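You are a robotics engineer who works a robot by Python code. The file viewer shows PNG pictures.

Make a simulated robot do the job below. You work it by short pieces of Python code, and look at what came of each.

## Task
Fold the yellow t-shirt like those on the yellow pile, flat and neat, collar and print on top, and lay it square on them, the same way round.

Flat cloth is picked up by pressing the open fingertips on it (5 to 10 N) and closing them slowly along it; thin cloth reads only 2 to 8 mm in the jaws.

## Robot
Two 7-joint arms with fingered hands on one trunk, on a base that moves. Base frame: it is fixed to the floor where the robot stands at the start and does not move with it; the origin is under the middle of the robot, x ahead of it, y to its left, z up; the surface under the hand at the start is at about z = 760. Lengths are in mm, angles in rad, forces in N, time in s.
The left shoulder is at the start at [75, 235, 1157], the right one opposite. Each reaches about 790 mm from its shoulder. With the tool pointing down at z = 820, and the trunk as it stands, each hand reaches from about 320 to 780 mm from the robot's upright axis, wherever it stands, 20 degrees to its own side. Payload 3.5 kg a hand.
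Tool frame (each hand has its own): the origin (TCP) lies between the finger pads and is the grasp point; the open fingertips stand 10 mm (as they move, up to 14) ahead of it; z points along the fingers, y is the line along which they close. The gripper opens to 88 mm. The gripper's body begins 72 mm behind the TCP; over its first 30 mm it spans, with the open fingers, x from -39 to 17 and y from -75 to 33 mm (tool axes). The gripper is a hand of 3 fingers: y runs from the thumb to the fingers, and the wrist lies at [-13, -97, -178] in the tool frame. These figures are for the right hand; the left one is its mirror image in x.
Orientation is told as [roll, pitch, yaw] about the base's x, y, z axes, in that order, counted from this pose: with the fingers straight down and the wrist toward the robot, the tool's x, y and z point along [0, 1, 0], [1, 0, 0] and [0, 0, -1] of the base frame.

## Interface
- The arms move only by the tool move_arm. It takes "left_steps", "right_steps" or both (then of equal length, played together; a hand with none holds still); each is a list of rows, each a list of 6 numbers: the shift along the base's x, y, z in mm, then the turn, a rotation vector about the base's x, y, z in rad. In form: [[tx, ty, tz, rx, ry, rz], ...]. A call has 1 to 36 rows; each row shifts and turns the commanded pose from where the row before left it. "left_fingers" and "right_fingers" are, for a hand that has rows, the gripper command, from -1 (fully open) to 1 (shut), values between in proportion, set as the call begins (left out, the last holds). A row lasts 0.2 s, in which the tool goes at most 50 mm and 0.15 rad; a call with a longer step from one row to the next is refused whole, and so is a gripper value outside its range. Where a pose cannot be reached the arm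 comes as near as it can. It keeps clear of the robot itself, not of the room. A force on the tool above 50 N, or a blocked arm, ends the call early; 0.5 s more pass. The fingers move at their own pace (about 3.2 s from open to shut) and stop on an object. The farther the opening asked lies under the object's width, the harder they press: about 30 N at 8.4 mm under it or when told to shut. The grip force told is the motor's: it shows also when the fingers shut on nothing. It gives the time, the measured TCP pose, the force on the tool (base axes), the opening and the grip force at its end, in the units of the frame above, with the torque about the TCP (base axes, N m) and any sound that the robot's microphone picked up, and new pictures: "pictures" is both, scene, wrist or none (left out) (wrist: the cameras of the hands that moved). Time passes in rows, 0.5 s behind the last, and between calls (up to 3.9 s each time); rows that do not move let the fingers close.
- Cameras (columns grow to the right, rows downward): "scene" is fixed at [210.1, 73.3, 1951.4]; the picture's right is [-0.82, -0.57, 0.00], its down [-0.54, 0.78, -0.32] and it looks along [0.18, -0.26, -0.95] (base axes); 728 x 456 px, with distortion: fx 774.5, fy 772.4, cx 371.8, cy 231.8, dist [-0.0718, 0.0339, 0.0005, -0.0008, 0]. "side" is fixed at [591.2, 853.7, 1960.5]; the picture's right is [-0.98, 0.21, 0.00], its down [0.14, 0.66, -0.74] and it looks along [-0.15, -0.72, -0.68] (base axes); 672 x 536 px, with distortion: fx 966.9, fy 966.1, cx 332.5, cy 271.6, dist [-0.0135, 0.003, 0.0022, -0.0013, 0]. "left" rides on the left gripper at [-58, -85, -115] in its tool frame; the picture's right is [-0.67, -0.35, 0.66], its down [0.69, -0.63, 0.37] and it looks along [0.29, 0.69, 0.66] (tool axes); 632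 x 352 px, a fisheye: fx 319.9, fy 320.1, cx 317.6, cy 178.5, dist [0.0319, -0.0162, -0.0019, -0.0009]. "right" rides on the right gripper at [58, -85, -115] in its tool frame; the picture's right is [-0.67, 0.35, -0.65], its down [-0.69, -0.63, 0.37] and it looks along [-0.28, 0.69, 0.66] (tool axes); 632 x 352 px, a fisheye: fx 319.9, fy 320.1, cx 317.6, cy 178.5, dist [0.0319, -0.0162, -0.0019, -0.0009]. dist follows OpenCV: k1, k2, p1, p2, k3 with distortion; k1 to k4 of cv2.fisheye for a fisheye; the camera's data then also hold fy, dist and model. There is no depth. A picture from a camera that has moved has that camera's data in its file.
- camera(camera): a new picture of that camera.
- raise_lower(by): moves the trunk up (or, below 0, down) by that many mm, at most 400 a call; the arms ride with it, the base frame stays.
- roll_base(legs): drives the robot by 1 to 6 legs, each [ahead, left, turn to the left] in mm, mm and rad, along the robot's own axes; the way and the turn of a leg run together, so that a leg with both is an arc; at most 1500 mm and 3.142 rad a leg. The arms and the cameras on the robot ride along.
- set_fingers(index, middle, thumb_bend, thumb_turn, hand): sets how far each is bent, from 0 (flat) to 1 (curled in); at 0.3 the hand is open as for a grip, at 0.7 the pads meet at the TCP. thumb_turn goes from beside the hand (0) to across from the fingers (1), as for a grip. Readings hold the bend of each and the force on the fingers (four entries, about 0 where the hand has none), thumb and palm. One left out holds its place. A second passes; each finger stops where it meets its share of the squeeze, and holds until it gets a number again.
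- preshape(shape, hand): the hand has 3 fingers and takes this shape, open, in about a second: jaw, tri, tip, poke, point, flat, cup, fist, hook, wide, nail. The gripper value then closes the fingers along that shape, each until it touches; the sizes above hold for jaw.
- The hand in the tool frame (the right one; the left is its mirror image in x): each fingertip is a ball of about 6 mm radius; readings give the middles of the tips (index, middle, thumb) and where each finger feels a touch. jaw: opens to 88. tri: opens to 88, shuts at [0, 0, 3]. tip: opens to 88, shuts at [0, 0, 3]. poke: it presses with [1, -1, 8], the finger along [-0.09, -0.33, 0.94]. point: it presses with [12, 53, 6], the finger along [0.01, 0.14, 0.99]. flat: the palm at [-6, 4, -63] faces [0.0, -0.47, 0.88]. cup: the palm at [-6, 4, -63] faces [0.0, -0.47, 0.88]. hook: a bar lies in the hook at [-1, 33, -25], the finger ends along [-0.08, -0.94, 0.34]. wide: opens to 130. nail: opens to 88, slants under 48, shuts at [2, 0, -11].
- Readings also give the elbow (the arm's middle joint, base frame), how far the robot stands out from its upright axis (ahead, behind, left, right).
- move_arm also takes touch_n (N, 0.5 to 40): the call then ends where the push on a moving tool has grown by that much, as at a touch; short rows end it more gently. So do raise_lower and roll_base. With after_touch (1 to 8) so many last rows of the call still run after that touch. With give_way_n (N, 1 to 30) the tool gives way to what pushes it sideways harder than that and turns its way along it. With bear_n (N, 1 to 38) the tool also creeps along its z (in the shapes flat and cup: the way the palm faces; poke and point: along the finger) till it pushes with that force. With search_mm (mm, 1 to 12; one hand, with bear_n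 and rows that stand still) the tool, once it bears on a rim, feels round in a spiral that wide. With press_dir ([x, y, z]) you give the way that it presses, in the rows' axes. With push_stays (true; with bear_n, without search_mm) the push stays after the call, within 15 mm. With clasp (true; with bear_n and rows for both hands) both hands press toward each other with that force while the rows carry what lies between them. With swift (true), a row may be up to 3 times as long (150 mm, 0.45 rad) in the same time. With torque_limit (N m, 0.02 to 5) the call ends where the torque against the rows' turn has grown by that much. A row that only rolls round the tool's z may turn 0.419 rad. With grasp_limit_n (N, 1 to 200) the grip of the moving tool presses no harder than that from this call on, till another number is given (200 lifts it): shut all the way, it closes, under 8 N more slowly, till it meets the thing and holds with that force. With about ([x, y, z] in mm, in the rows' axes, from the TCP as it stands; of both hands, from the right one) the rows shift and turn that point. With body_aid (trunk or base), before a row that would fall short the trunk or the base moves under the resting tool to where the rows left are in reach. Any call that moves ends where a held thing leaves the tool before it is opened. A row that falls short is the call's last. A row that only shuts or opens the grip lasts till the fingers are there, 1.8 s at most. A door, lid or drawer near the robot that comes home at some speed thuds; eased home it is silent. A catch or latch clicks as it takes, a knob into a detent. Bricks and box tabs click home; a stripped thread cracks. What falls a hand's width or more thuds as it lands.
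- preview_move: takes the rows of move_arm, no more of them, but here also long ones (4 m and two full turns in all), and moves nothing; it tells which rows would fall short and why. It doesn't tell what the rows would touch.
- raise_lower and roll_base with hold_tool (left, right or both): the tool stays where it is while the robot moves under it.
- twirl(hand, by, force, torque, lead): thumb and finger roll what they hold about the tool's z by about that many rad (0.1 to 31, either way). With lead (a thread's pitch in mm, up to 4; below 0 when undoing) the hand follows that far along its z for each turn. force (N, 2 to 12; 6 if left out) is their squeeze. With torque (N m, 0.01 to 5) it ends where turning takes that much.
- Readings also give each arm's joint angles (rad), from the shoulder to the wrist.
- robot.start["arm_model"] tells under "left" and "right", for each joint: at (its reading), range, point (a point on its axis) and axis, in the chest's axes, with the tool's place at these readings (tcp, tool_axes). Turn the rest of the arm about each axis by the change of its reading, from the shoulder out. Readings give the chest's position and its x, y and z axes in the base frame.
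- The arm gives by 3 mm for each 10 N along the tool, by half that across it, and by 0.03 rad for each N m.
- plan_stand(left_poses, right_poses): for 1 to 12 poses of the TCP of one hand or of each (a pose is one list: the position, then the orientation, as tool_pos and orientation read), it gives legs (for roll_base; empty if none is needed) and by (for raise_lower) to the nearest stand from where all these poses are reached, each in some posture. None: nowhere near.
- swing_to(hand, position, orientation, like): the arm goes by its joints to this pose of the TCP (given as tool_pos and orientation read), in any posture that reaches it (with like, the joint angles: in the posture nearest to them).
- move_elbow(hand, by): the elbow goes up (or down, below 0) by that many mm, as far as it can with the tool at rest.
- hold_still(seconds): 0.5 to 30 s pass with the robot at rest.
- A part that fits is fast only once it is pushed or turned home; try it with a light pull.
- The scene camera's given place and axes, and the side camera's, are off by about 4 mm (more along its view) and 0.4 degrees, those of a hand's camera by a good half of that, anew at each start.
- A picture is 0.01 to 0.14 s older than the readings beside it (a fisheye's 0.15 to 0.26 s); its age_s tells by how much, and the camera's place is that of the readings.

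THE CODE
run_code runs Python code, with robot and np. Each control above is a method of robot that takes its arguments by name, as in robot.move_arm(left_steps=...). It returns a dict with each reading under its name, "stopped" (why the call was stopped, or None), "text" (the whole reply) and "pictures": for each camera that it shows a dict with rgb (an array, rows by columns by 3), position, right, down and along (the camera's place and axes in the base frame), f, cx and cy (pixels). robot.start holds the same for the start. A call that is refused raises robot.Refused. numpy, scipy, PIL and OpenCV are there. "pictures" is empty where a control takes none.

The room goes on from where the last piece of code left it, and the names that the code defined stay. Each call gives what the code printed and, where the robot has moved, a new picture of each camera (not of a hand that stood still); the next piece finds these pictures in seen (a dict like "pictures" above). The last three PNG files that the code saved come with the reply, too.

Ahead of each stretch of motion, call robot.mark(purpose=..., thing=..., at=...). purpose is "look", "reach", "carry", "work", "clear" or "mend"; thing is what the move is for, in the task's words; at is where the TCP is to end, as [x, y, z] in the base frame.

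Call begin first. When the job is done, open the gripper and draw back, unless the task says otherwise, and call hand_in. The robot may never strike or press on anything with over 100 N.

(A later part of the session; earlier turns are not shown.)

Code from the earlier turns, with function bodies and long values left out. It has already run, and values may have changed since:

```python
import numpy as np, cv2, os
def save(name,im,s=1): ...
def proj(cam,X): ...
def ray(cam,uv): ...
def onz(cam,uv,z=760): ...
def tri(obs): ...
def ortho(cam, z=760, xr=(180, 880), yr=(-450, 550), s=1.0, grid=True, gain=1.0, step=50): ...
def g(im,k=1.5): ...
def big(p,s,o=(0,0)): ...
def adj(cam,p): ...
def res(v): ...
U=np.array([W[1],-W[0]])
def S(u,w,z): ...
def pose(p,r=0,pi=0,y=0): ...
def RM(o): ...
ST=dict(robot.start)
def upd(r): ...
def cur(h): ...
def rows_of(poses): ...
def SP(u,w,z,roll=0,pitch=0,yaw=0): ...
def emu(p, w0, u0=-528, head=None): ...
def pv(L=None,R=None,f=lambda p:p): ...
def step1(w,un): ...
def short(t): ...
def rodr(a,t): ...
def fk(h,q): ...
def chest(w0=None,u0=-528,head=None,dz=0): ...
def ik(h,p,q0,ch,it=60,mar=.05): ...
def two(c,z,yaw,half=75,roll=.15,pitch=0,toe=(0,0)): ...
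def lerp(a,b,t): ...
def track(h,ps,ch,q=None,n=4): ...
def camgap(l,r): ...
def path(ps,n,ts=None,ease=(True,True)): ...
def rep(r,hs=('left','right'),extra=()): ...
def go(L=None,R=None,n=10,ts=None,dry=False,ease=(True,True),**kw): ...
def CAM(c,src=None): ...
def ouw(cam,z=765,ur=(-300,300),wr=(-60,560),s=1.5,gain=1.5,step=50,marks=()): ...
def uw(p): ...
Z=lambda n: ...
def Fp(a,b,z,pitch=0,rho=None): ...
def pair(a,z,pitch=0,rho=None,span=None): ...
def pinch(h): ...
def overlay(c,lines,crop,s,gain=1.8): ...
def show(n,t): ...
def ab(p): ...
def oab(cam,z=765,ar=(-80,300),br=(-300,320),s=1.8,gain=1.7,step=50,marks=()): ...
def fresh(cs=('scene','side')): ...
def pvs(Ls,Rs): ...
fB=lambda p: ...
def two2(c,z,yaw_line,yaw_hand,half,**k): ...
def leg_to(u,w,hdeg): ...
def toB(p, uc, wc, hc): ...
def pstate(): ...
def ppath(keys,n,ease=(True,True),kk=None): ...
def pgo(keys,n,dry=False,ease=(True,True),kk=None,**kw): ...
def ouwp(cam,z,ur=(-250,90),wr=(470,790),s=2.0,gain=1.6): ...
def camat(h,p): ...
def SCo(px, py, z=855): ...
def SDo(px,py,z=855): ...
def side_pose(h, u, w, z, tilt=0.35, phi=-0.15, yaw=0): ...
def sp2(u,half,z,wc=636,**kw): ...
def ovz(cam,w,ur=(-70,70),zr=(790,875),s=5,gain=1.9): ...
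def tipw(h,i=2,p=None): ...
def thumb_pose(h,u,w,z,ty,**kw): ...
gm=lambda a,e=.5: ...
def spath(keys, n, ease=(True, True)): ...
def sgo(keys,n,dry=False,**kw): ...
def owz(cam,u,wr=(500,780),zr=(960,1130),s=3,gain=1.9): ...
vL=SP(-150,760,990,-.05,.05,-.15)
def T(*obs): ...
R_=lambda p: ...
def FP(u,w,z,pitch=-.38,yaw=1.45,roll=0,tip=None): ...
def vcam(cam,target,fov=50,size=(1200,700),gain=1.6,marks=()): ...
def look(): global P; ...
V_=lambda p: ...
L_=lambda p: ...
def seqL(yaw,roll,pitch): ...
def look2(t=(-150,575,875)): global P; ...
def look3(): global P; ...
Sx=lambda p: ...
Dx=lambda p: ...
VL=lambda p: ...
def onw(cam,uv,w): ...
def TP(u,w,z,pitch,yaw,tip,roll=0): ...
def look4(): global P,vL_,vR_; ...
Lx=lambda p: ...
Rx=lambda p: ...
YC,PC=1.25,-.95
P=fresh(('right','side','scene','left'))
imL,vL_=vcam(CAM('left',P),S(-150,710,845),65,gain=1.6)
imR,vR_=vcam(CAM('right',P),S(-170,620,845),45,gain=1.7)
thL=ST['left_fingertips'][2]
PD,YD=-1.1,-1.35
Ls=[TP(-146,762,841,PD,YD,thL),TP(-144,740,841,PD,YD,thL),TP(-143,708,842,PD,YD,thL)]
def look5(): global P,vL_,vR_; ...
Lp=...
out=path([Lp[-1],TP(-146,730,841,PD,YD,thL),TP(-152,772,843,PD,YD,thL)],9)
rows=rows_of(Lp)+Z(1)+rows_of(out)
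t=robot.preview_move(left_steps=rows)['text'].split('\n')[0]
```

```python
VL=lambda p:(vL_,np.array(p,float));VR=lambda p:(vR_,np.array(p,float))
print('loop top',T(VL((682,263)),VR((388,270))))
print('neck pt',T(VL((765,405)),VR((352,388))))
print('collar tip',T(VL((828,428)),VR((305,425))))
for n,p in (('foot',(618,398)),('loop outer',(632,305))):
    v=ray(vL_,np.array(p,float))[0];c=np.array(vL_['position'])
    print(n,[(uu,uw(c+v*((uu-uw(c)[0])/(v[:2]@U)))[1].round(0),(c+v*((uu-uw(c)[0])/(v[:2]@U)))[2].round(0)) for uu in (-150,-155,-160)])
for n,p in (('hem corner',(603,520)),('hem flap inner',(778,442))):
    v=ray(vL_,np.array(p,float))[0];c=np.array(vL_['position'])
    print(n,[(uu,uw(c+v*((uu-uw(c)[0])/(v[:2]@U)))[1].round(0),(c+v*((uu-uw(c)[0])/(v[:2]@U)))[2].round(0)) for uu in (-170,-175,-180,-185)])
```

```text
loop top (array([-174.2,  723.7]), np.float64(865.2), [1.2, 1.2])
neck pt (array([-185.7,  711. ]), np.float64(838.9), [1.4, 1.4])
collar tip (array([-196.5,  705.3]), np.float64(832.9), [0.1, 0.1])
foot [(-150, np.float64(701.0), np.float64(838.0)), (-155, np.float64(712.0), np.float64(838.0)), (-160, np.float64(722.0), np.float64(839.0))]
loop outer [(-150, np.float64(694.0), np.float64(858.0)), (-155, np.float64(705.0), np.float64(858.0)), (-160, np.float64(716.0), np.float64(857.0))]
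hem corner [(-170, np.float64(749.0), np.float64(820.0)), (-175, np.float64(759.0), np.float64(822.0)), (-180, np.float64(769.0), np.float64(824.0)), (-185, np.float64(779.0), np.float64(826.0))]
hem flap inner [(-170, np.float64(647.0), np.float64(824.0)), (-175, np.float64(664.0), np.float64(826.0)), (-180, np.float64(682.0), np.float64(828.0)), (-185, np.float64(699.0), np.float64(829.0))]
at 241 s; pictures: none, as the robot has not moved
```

```python
robot.mark(purpose="mend",thing="folded yellow t-shirt, square on the pile",at=[float(x) for x in S(-152,529,838)])
Ls=[SP(-156,782,915,0,-.65,-.95),vL];Rs=[SP(-156,531,839,0,PC,YC+.03),SP(-152,529,838,0,PC,YC+.06)]
t=robot.preview_move(left_steps=rows_of(path([cur('left')]+Ls,16)),right_steps=rows_of(path([cur('right')]+Rs,16)))['text'].split('\n')[0];print(t)
if 'every' in t:
    r=go(Ls,Rs,n=16)
    P=fresh(('right','side','scene','left'))
    save('a.png',np.hstack([ouwp(CAM('left',P),845,gain=1.3),ouwp(CAM('scene',P),835)]))
    save('b.png',g(P['left']['rgb'][0:310,320:632],1.4),3.3)
```

```text
every row is in reach
t 244.9 stopped None
left uw [-149.8  760. ] ('tool_pos', [435.9, 353.2, 989.6]) ('orientation', [-0.049, 0.056, -0.319]) ('wrist_force', [-0.5, -0.4, -0.7]) ('width', 45.7) ('grasp_force', 0.1) ('fingertips', [[-5.8, 28.7, 2.3], [9.3, 28.9, 3.5], [0.2, -30.0, 2.8]])
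right uw [-152.6  529.1] ('tool_pos', [395.5, 125.8, 837.7]) ('orientation', [-0.007, -0.942, 1.147]) ('wrist_force', [3.7, -2.2, 3.0]) ('width', 0.0) ('grasp_force', 15.1) ('fingertips', [[5.3, 1.7, 3.5], [-7.7, 3.0, 4.2], [-0.9, -12.2, 2.5]])
left joints allow a turn about the tool's z of: [1.92, -0.873]
right joints allow a turn about the tool's z of: [1.571, -3.665]
at 245 s; pictures: scene, right, left, side, a.png, b.png
```

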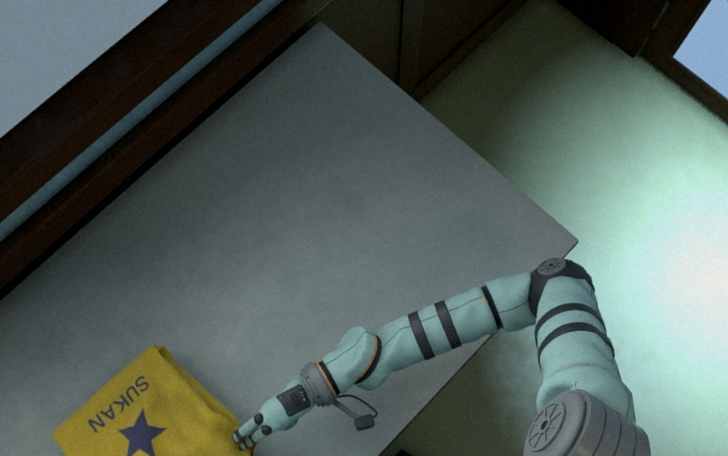

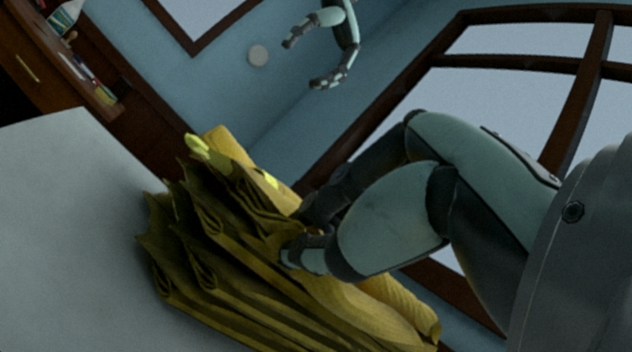

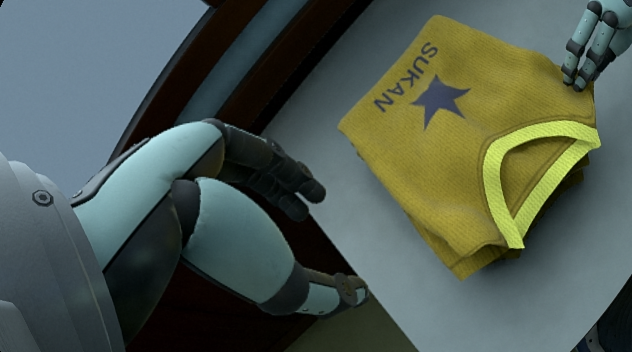

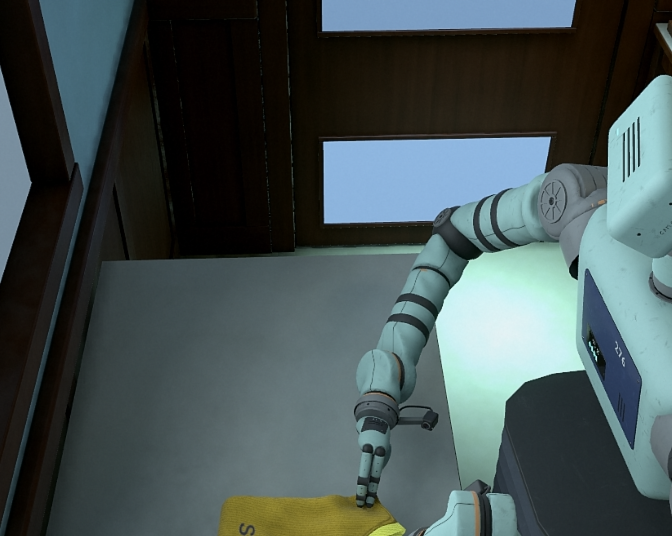

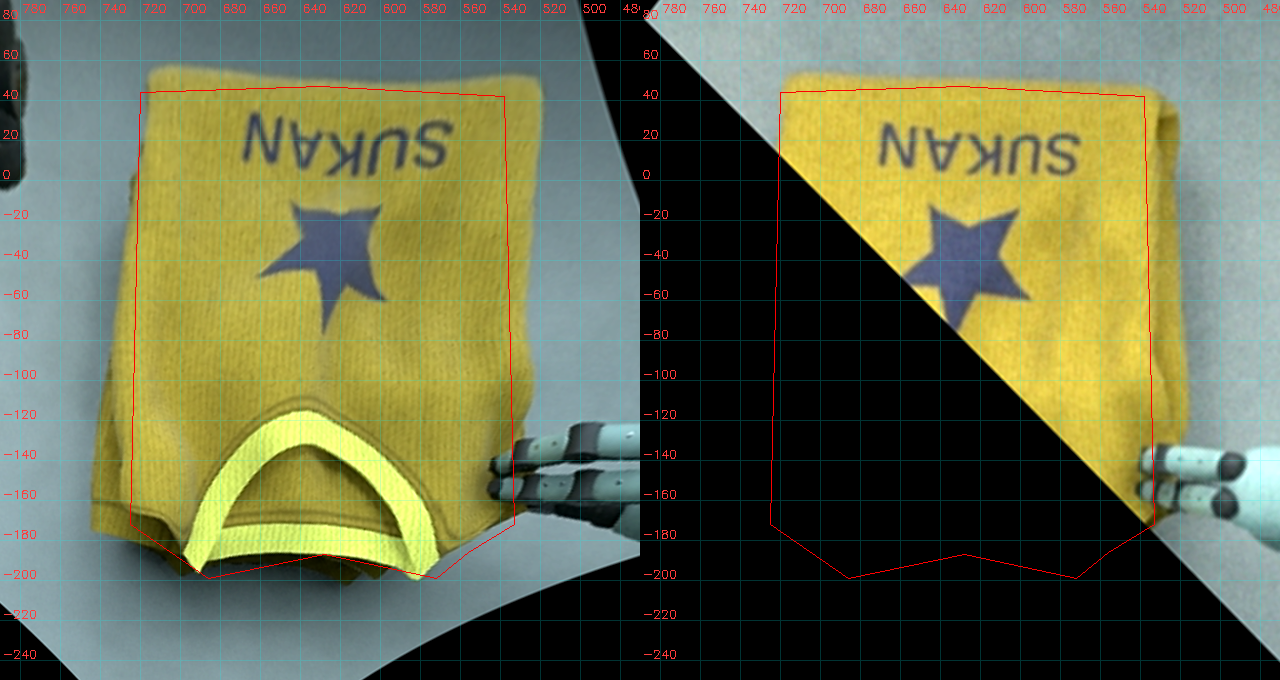

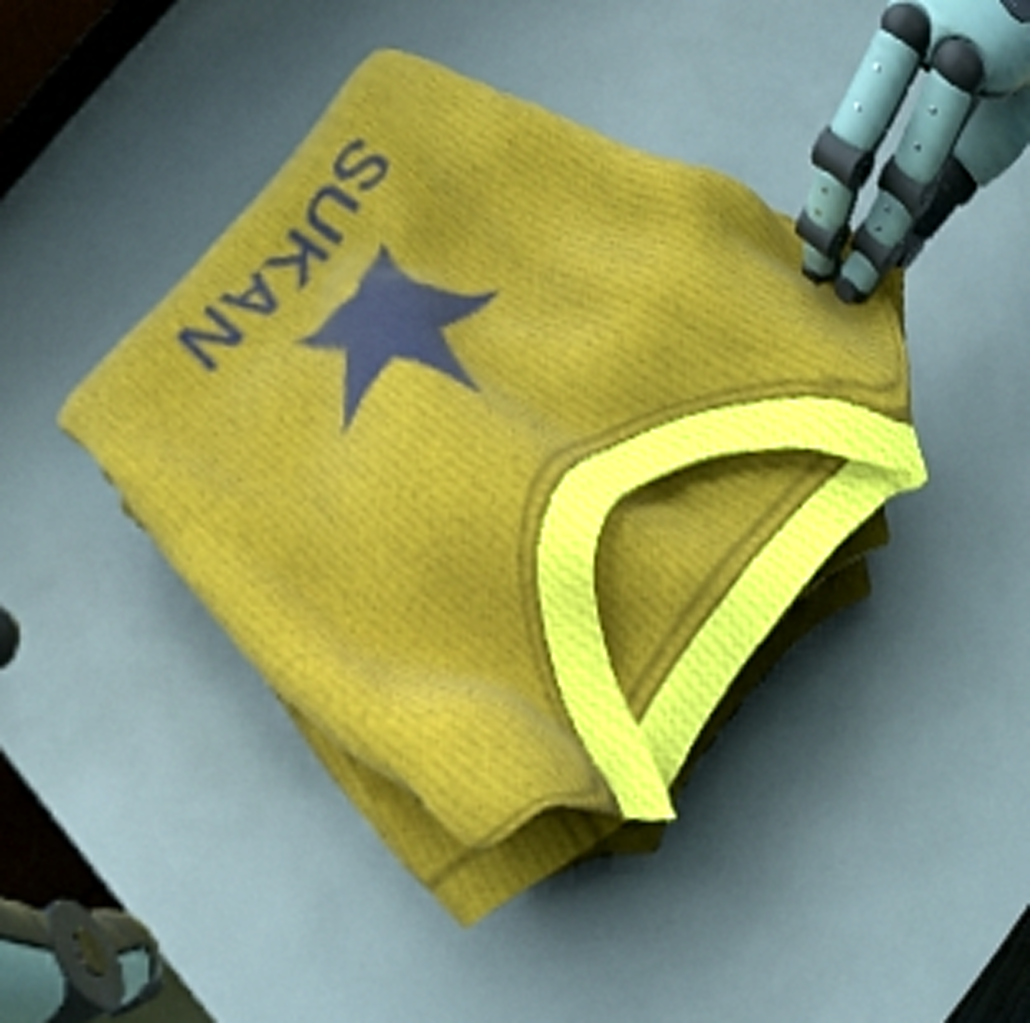

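```python
r=go(None,[SP(-142,527,838,0,PC,YC+.09)],n=5)
P=fresh(('right','side','scene','left'))
save('a.png',np.hstack([ouwp(CAM('left',P),845,gain=1.3),ouwp(CAM('scene',P),835)]))
imR,vR_=vcam(CAM('right',P),S(-150,560,840),65,gain=1.7);save('b.png',imR)
```

```text
t 246.2 stopped None
left uw [-149.6  759.8] ('tool_pos', [436.1, 353.0, 989.5]) ('orientation', [-0.049, 0.054, -0.319]) ('wrist_force', [-0.3, -0.2, -1.1]) ('width', 45.7) ('grasp_force', 0.1) ('fingertips', [[-5.8, 28.7, 2.3], [9.3, 28.9, 3.5], [0.2, -30.0, 2.8]])
right uw [-141.6  527.2] ('tool_pos', [406.0, 122.2, 838.2]) ('orientation', [0.003, -0.953, 1.175]) ('wrist_force', [2.3, -2.4, 1.7]) ('width', 0.0) ('grasp_force', 15.2) ('fingertips', [[5.3, 1.7, 3.5], [-7.7, 3.0, 4.2], [-0.9, -12.2, 2.5]])
right joints allow a turn about the tool's z of: [1.745, -3.665]
at 246 s; pictures: scene, right, side, a.png, b.png
```

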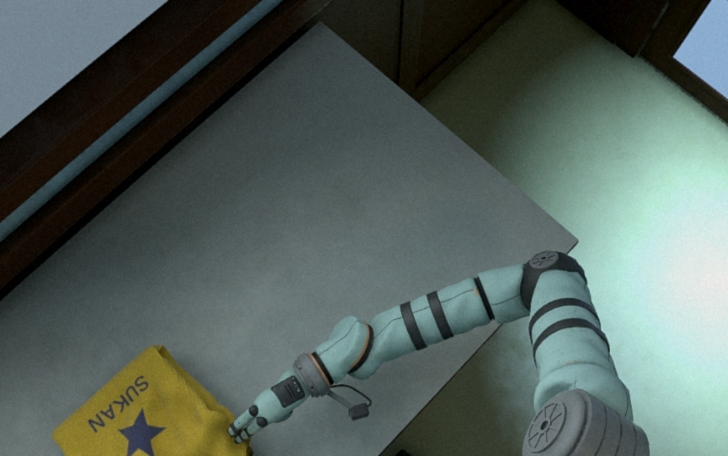

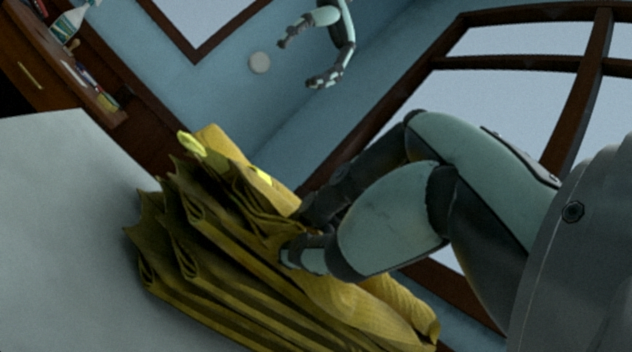

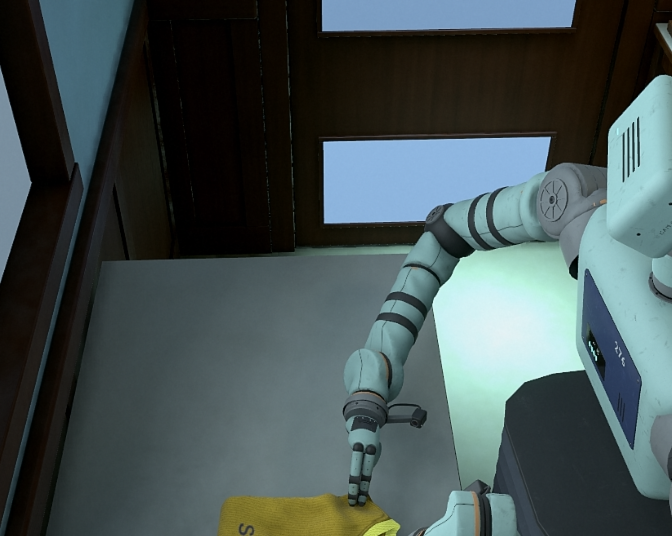

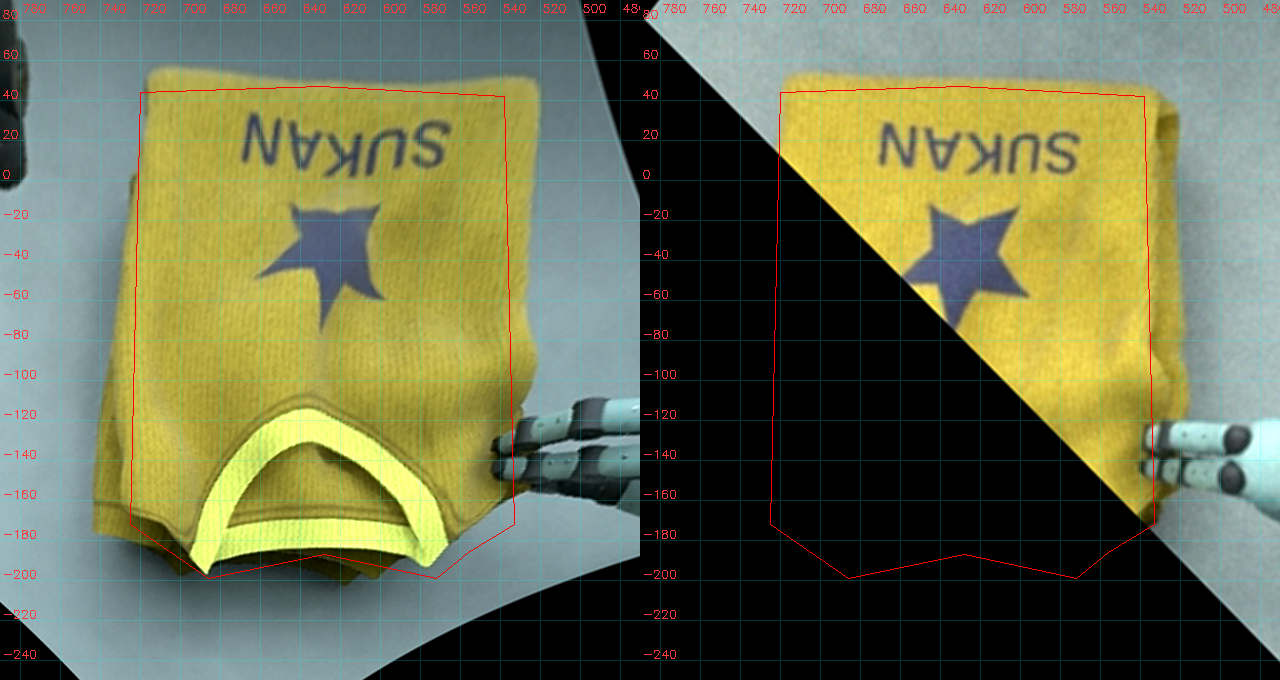

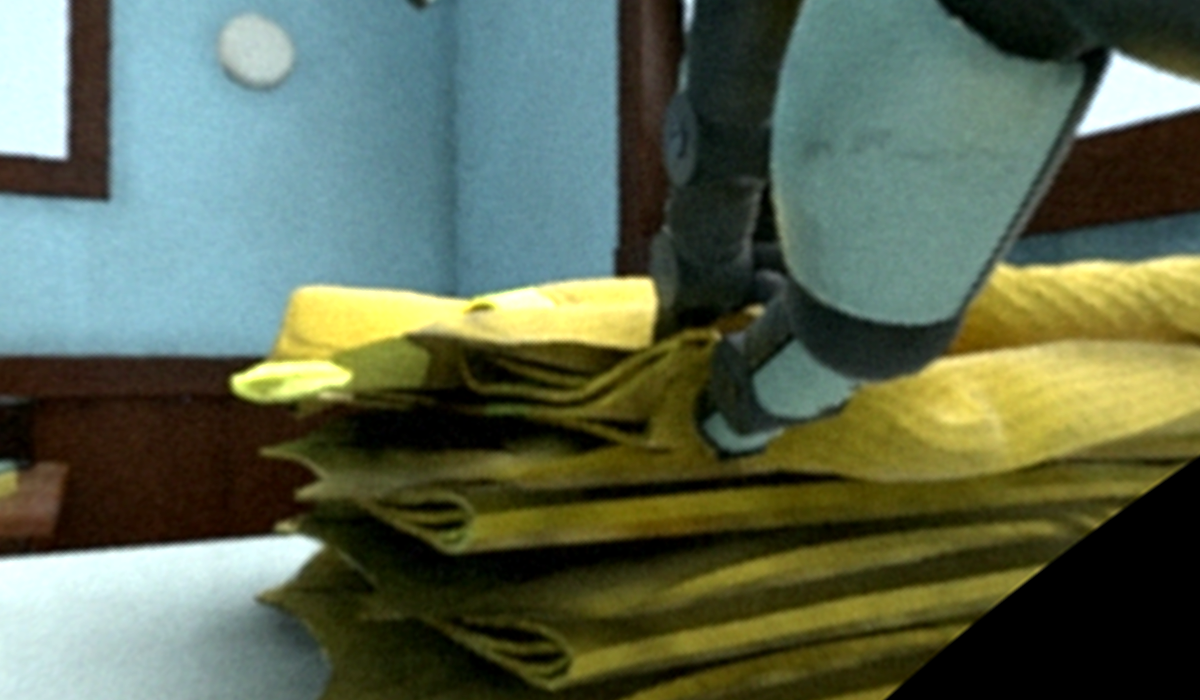

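```python
PD,YD=-1.0,-1.3
robot.mark(purpose="mend",thing="left hem corner of the folded yellow t-shirt",at=[float(x) for x in TP(-162,712,834,PD,YD,thL)[:3]])
Ls=[SP(-160,775,915,0,-.55,-.85),TP(-166,764,834,PD,YD,thL)]
Lp=path([cur('left')]+Ls,15)
Rp=path([cur('right'),SP(-157,528,838,0,PC,YC)],7)
Lr=rows_of(Lp);Rr=rows_of(Rp)+Z(8)
t=robot.preview_move(left_steps=rows_of(np.vstack([Lp,path([Lp[-1],TP(-162,712,834,PD,YD,thL)],6)[1:]])))['text'].split('\n')[0];print(t)
if 'every' in t:
    r=robot.move_arm(left_steps=Lr,right_steps=Rr);rep(r);look5()
```

```text
every row is in reach
t 249.4 stopped None
left uw [-162.6  750.9] ('tool_pos', [421.8, 346.3, 860.6]) ('orientation', [-0.005, -1.004, -1.461]) ('wrist_force', [1.1, -1.0, -0.9]) ('width', 45.6) ('grasp_force', 0.1)
right uw [-156.7  528. ] ('tool_pos', [391.2, 125.4, 838.4]) ('orientation', [0.003, -0.953, 1.082]) ('wrist_force', [5.3, -1.7, 2.5]) ('width', 0.0) ('grasp_force', 14.9)
left joints allow a turn about the tool's z of: [0.524, -2.967]
right joints allow a turn about the tool's z of: [1.571, -3.665]
[-163.5  732.7] 883.6
[-148.7  735.6] 883.1
[-166.2  764.2] 833.8
at 249 s; pictures: scene, right, left, side, a.png, b.png, c.png
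```

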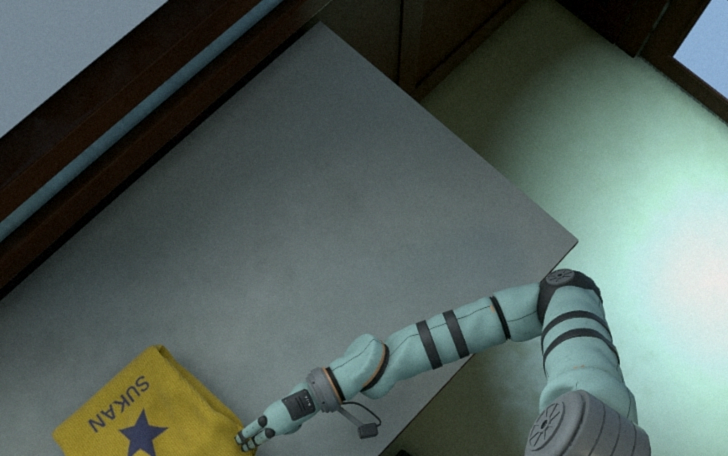

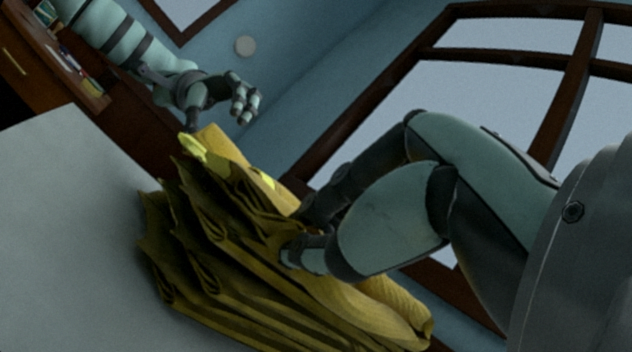

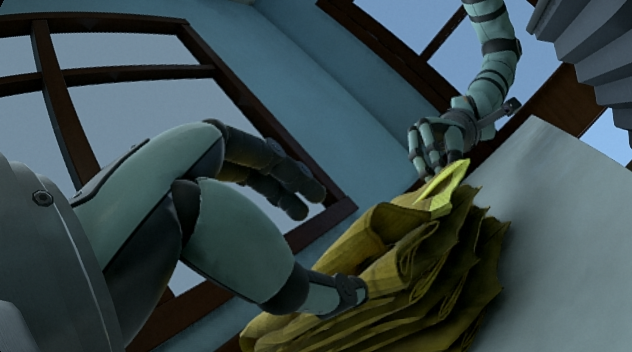

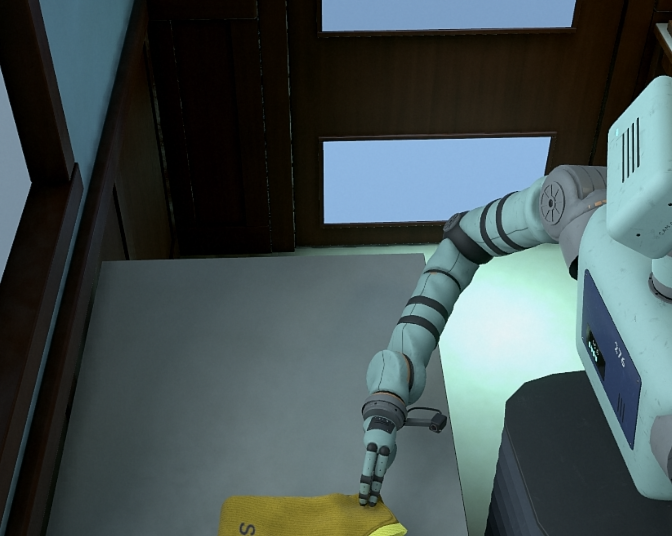

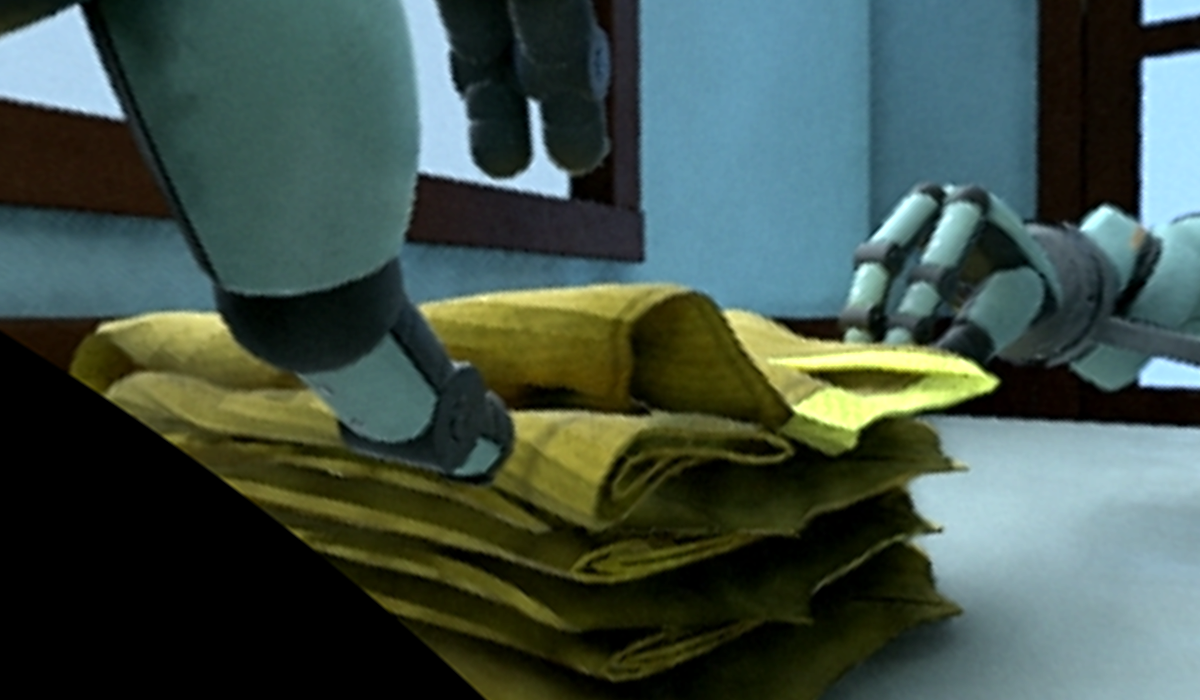

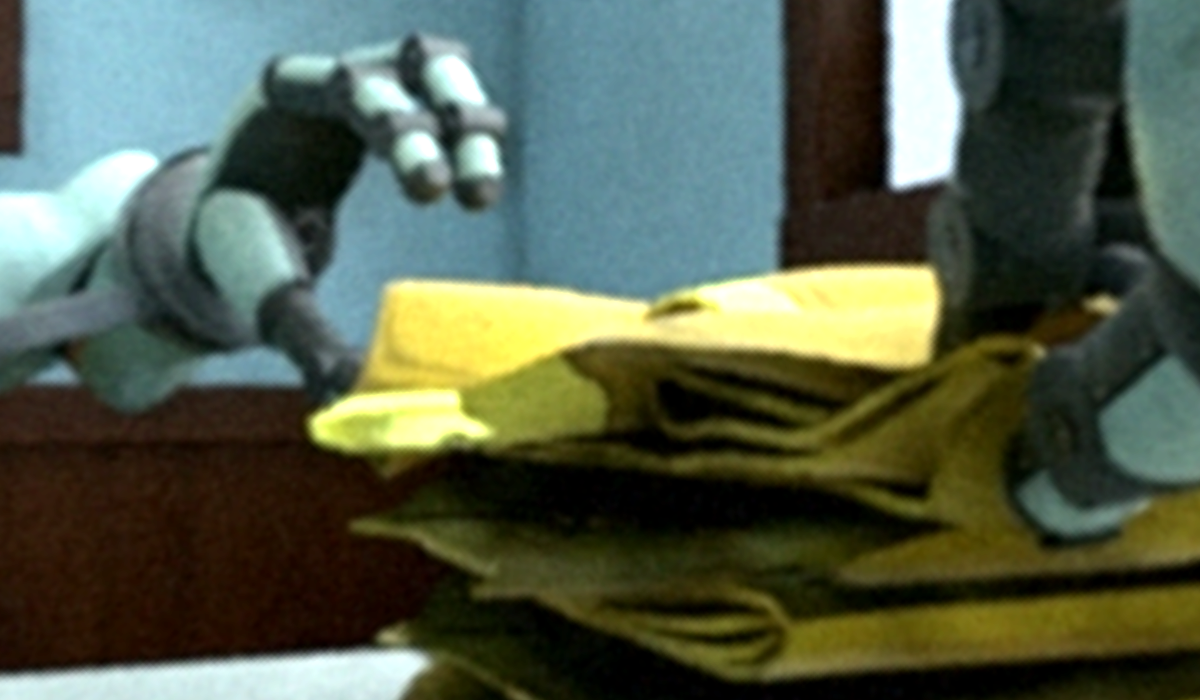

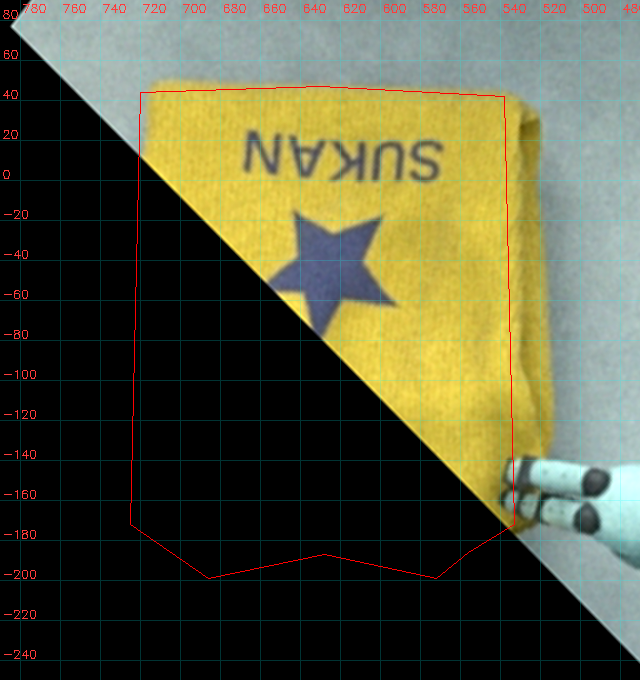

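```python
a=path([cur('left'),TP(-163,751,829,PD,YD,thL),TP(-161,733,832,PD,YD,thL),TP(-160,708,835,PD,YD,thL)],10)
b=path([a[-1],TP(-163,716,842,PD,YD,thL),TP(-168,768,846,PD,YD,thL)],8)
rows=rows_of(a)+Z(1)+rows_of(b)
t=robot.preview_move(left_steps=rows)['text'].split('\n')[0];print(t)
if 'every' in t:
    r=robot.move_arm(left_steps=rows);rep(r);look5()
```

```text
every row is in reach
t 253.5 stopped None
left uw [-164.6  755. ] ('tool_pos', [420.5, 350.7, 872.8]) ('orientation', [0.004, -0.997, -1.47]) ('wrist_force', [0.2, -2.2, 0.0]) ('width', 45.7) ('grasp_force', 0.1)
right uw [-156.7  527.7] ('tool_pos', [391.2, 125.1, 838.1]) ('orientation', [0.003, -0.953, 1.082]) ('wrist_force', [4.5, -2.1, 2.8]) ('width', 0.0) ('grasp_force', 15.0)
left joints allow a turn about the tool's z of: [0.524, -2.967]
[-165.6  736.6] 895.6
[-150.8  739.5] 895.2
[-168.1  768.5] 846.1
at 254 s; pictures: scene, left, side, a.png, b.png, c.png
```

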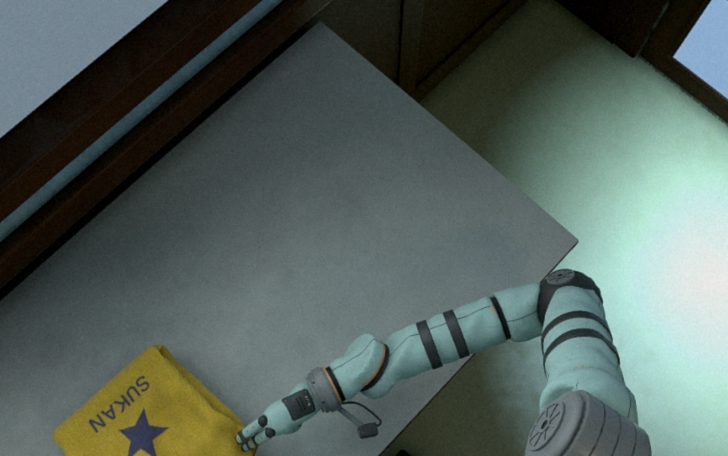

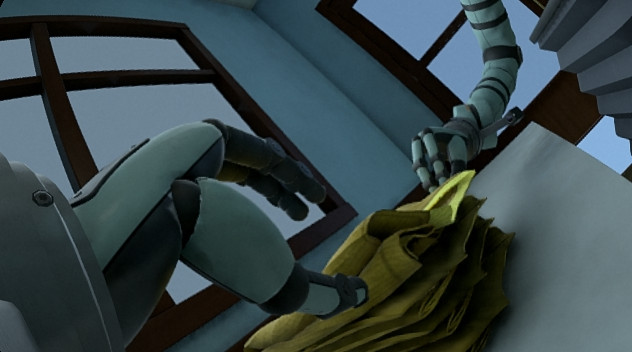

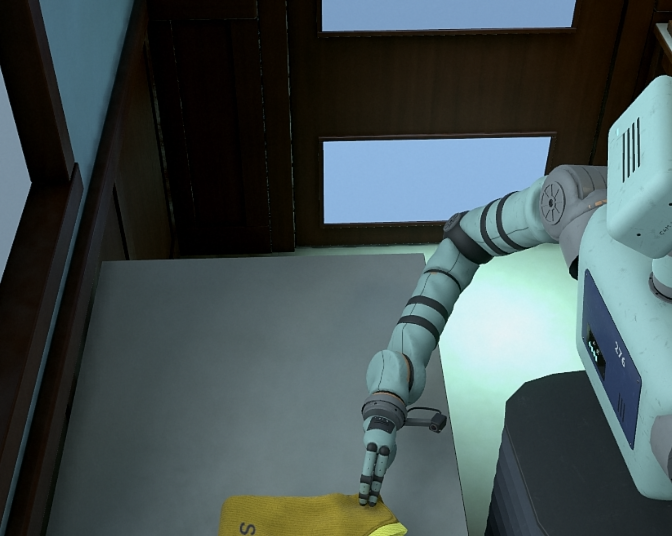

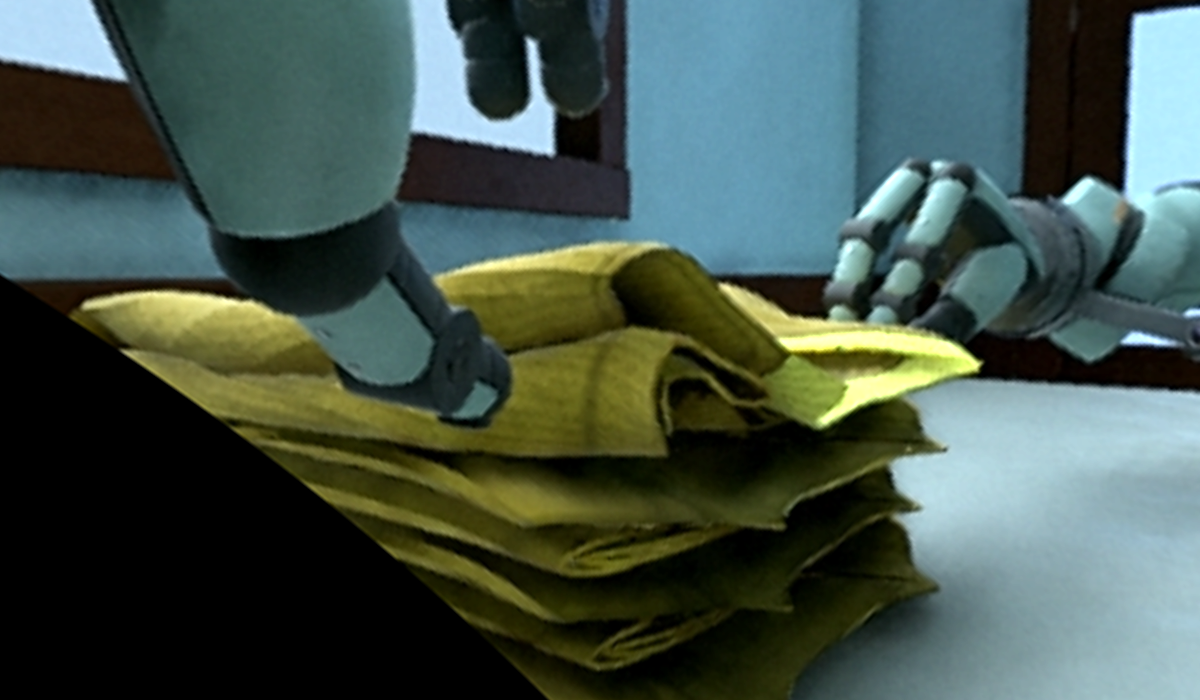

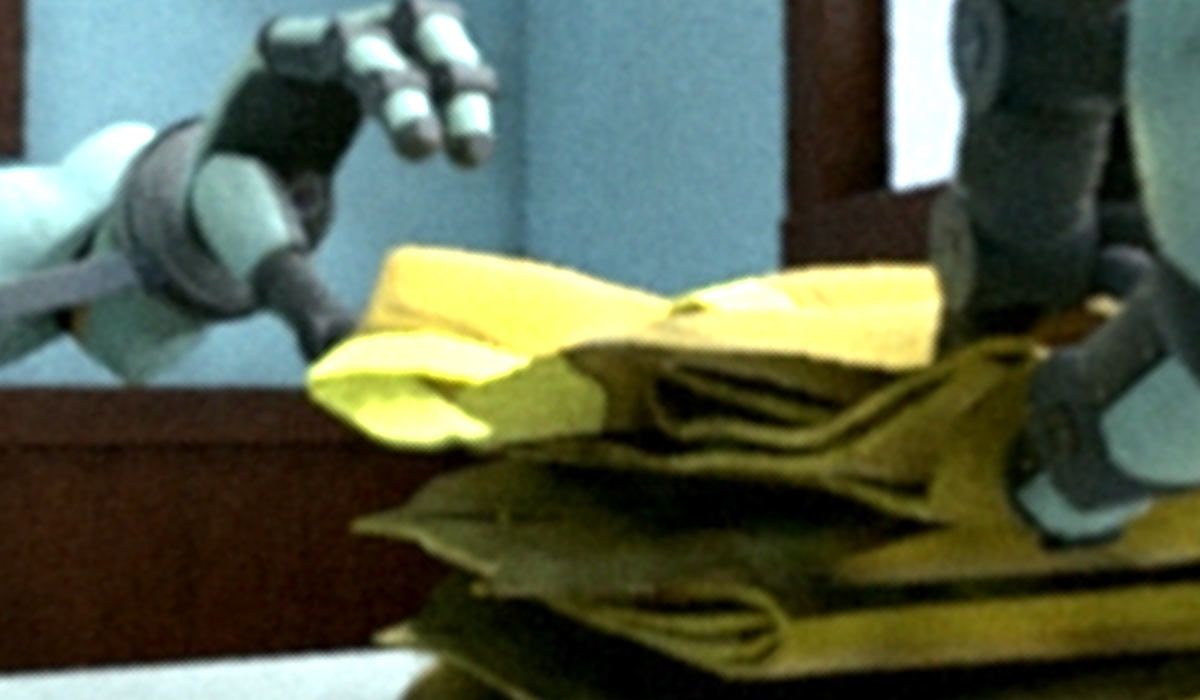

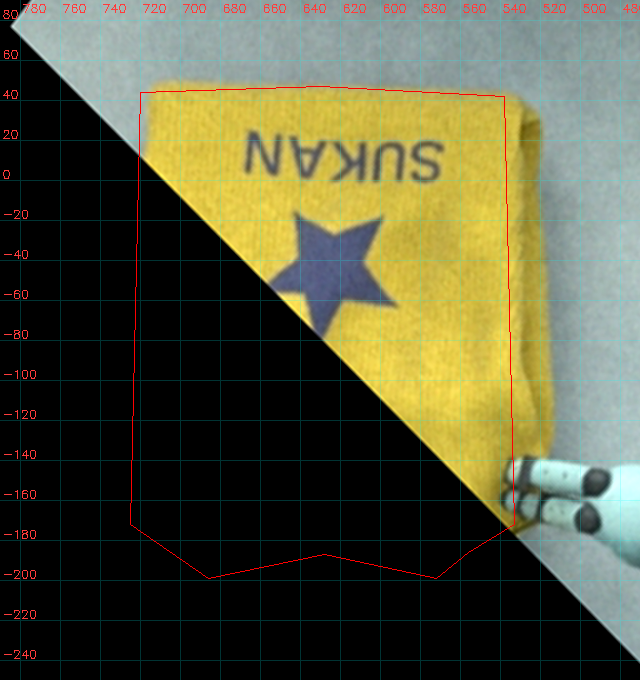

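```python
print('loop top',T(VL((655,244)),VR((398,246))))
print('neck pt',T(VL((787,357)),VR((355,333))))
print('collar front arch', T(VL((730,285)),VR((880,266))))
for n,p in (('hem wall top',(672,333)),('hem wall foot',(667,455)),('loop outer',(612,285))):
    v=ray(vL_,np.array(p,float))[0];c=np.array(vL_['position'])
    print(n,[(uu,uw(c+v*((uu-uw(c)[0])/(v[:2]@U)))[1].round(0),(c+v*((uu-uw(c)[0])/(v[:2]@U)))[2].round(0)) for uu in (-160,-165,-170,-175,-180)])
```

```text
loop top (array([-173.6,  727.6]), np.float64(870.9), [1.4, 1.4])
neck pt (array([-189.4,  703.6]), np.float64(849.6), [1.7, 1.7])
collar front arch (array([-129.6,  602.7]), np.float64(859.5), [1.3, 1.3])
hem wall top [(-160, np.float64(697.0), np.float64(851.0)), (-165, np.float64(706.0), np.float64(852.0)), (-170, np.float64(715.0), np.float64(853.0)), (-175, np.float64(724.0), np.float64(853.0)), (-180, np.float64(733.0), np.float64(854.0))]
hem wall foot [(-160, np.float64(698.0), np.float64(825.0)), (-165, np.float64(708.0), np.float64(827.0)), (-170, np.float64(717.0), np.float64(829.0)), (-175, np.float64(726.0), np.float64(831.0)), (-180, np.float64(735.0), np.float64(833.0))]
loop outer [(-160, np.float64(721.0), np.float64(862.0)), (-165, np.float64(729.0), np.float64(862.0)), (-170, np.float64(737.0), np.float64(862.0)), (-175, np.float64(745.0), np.float64(862.0)), (-180, np.float64(753.0), np.float64(862.0))]
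at 254 s; pictures: none, as the robot has not moved
```

```python
PE,YE=-.75,-1.3;fi=[2,18,3]
a=path([cur('left'),TP(-160,722,890,PE,YE,fi),TP(-159,714,872,PE,YE,fi),TP(-159,715,850,PE,YE,fi)],11)
b=path([a[-1],TP(-160,720,880,PE,YE,fi),TP(-163,745,900,PE,YE,fi)],8)
rows=rows_of(a)+Z(2)+rows_of(b)
t=robot.preview_move(left_steps=rows)['text'].split('\n')[0];print(t)
robot.mark(purpose="mend",thing="left shoulder of the folded yellow t-shirt, patted flat",at=[float(x) for x in a[-1][:3]])
if 'every' in t:
    r=robot.move_arm(left_steps=rows,left_fingers=0.47);rep(r);look5()
```

```text
every row is in reach
t 258.0 stopped None
left uw [-168.8  758.3] ('tool_pos', [416.9, 354.6, 890.1]) ('orientation', [0.002, -0.756, -1.459]) ('wrist_force', [1.5, -3.1, -0.7]) ('width', 22.4) ('grasp_force', 0.1)
right uw [-156.7  527.7] ('tool_pos', [391.2, 125.1, 838.1]) ('orientation', [0.005, -0.953, 1.082]) ('wrist_force', [4.8, -2.6, 3.0]) ('width', 0.0) ('grasp_force', 14.9)
left joints allow a turn about the tool's z of: [3.491, -2.618]
[-169.9  742.9] 899.9
[-156.3  745.2] 899.5
[-171.6  769.2] 876.3
at 258 s; pictures: scene, left, side, a.png, b.png, c.png
```

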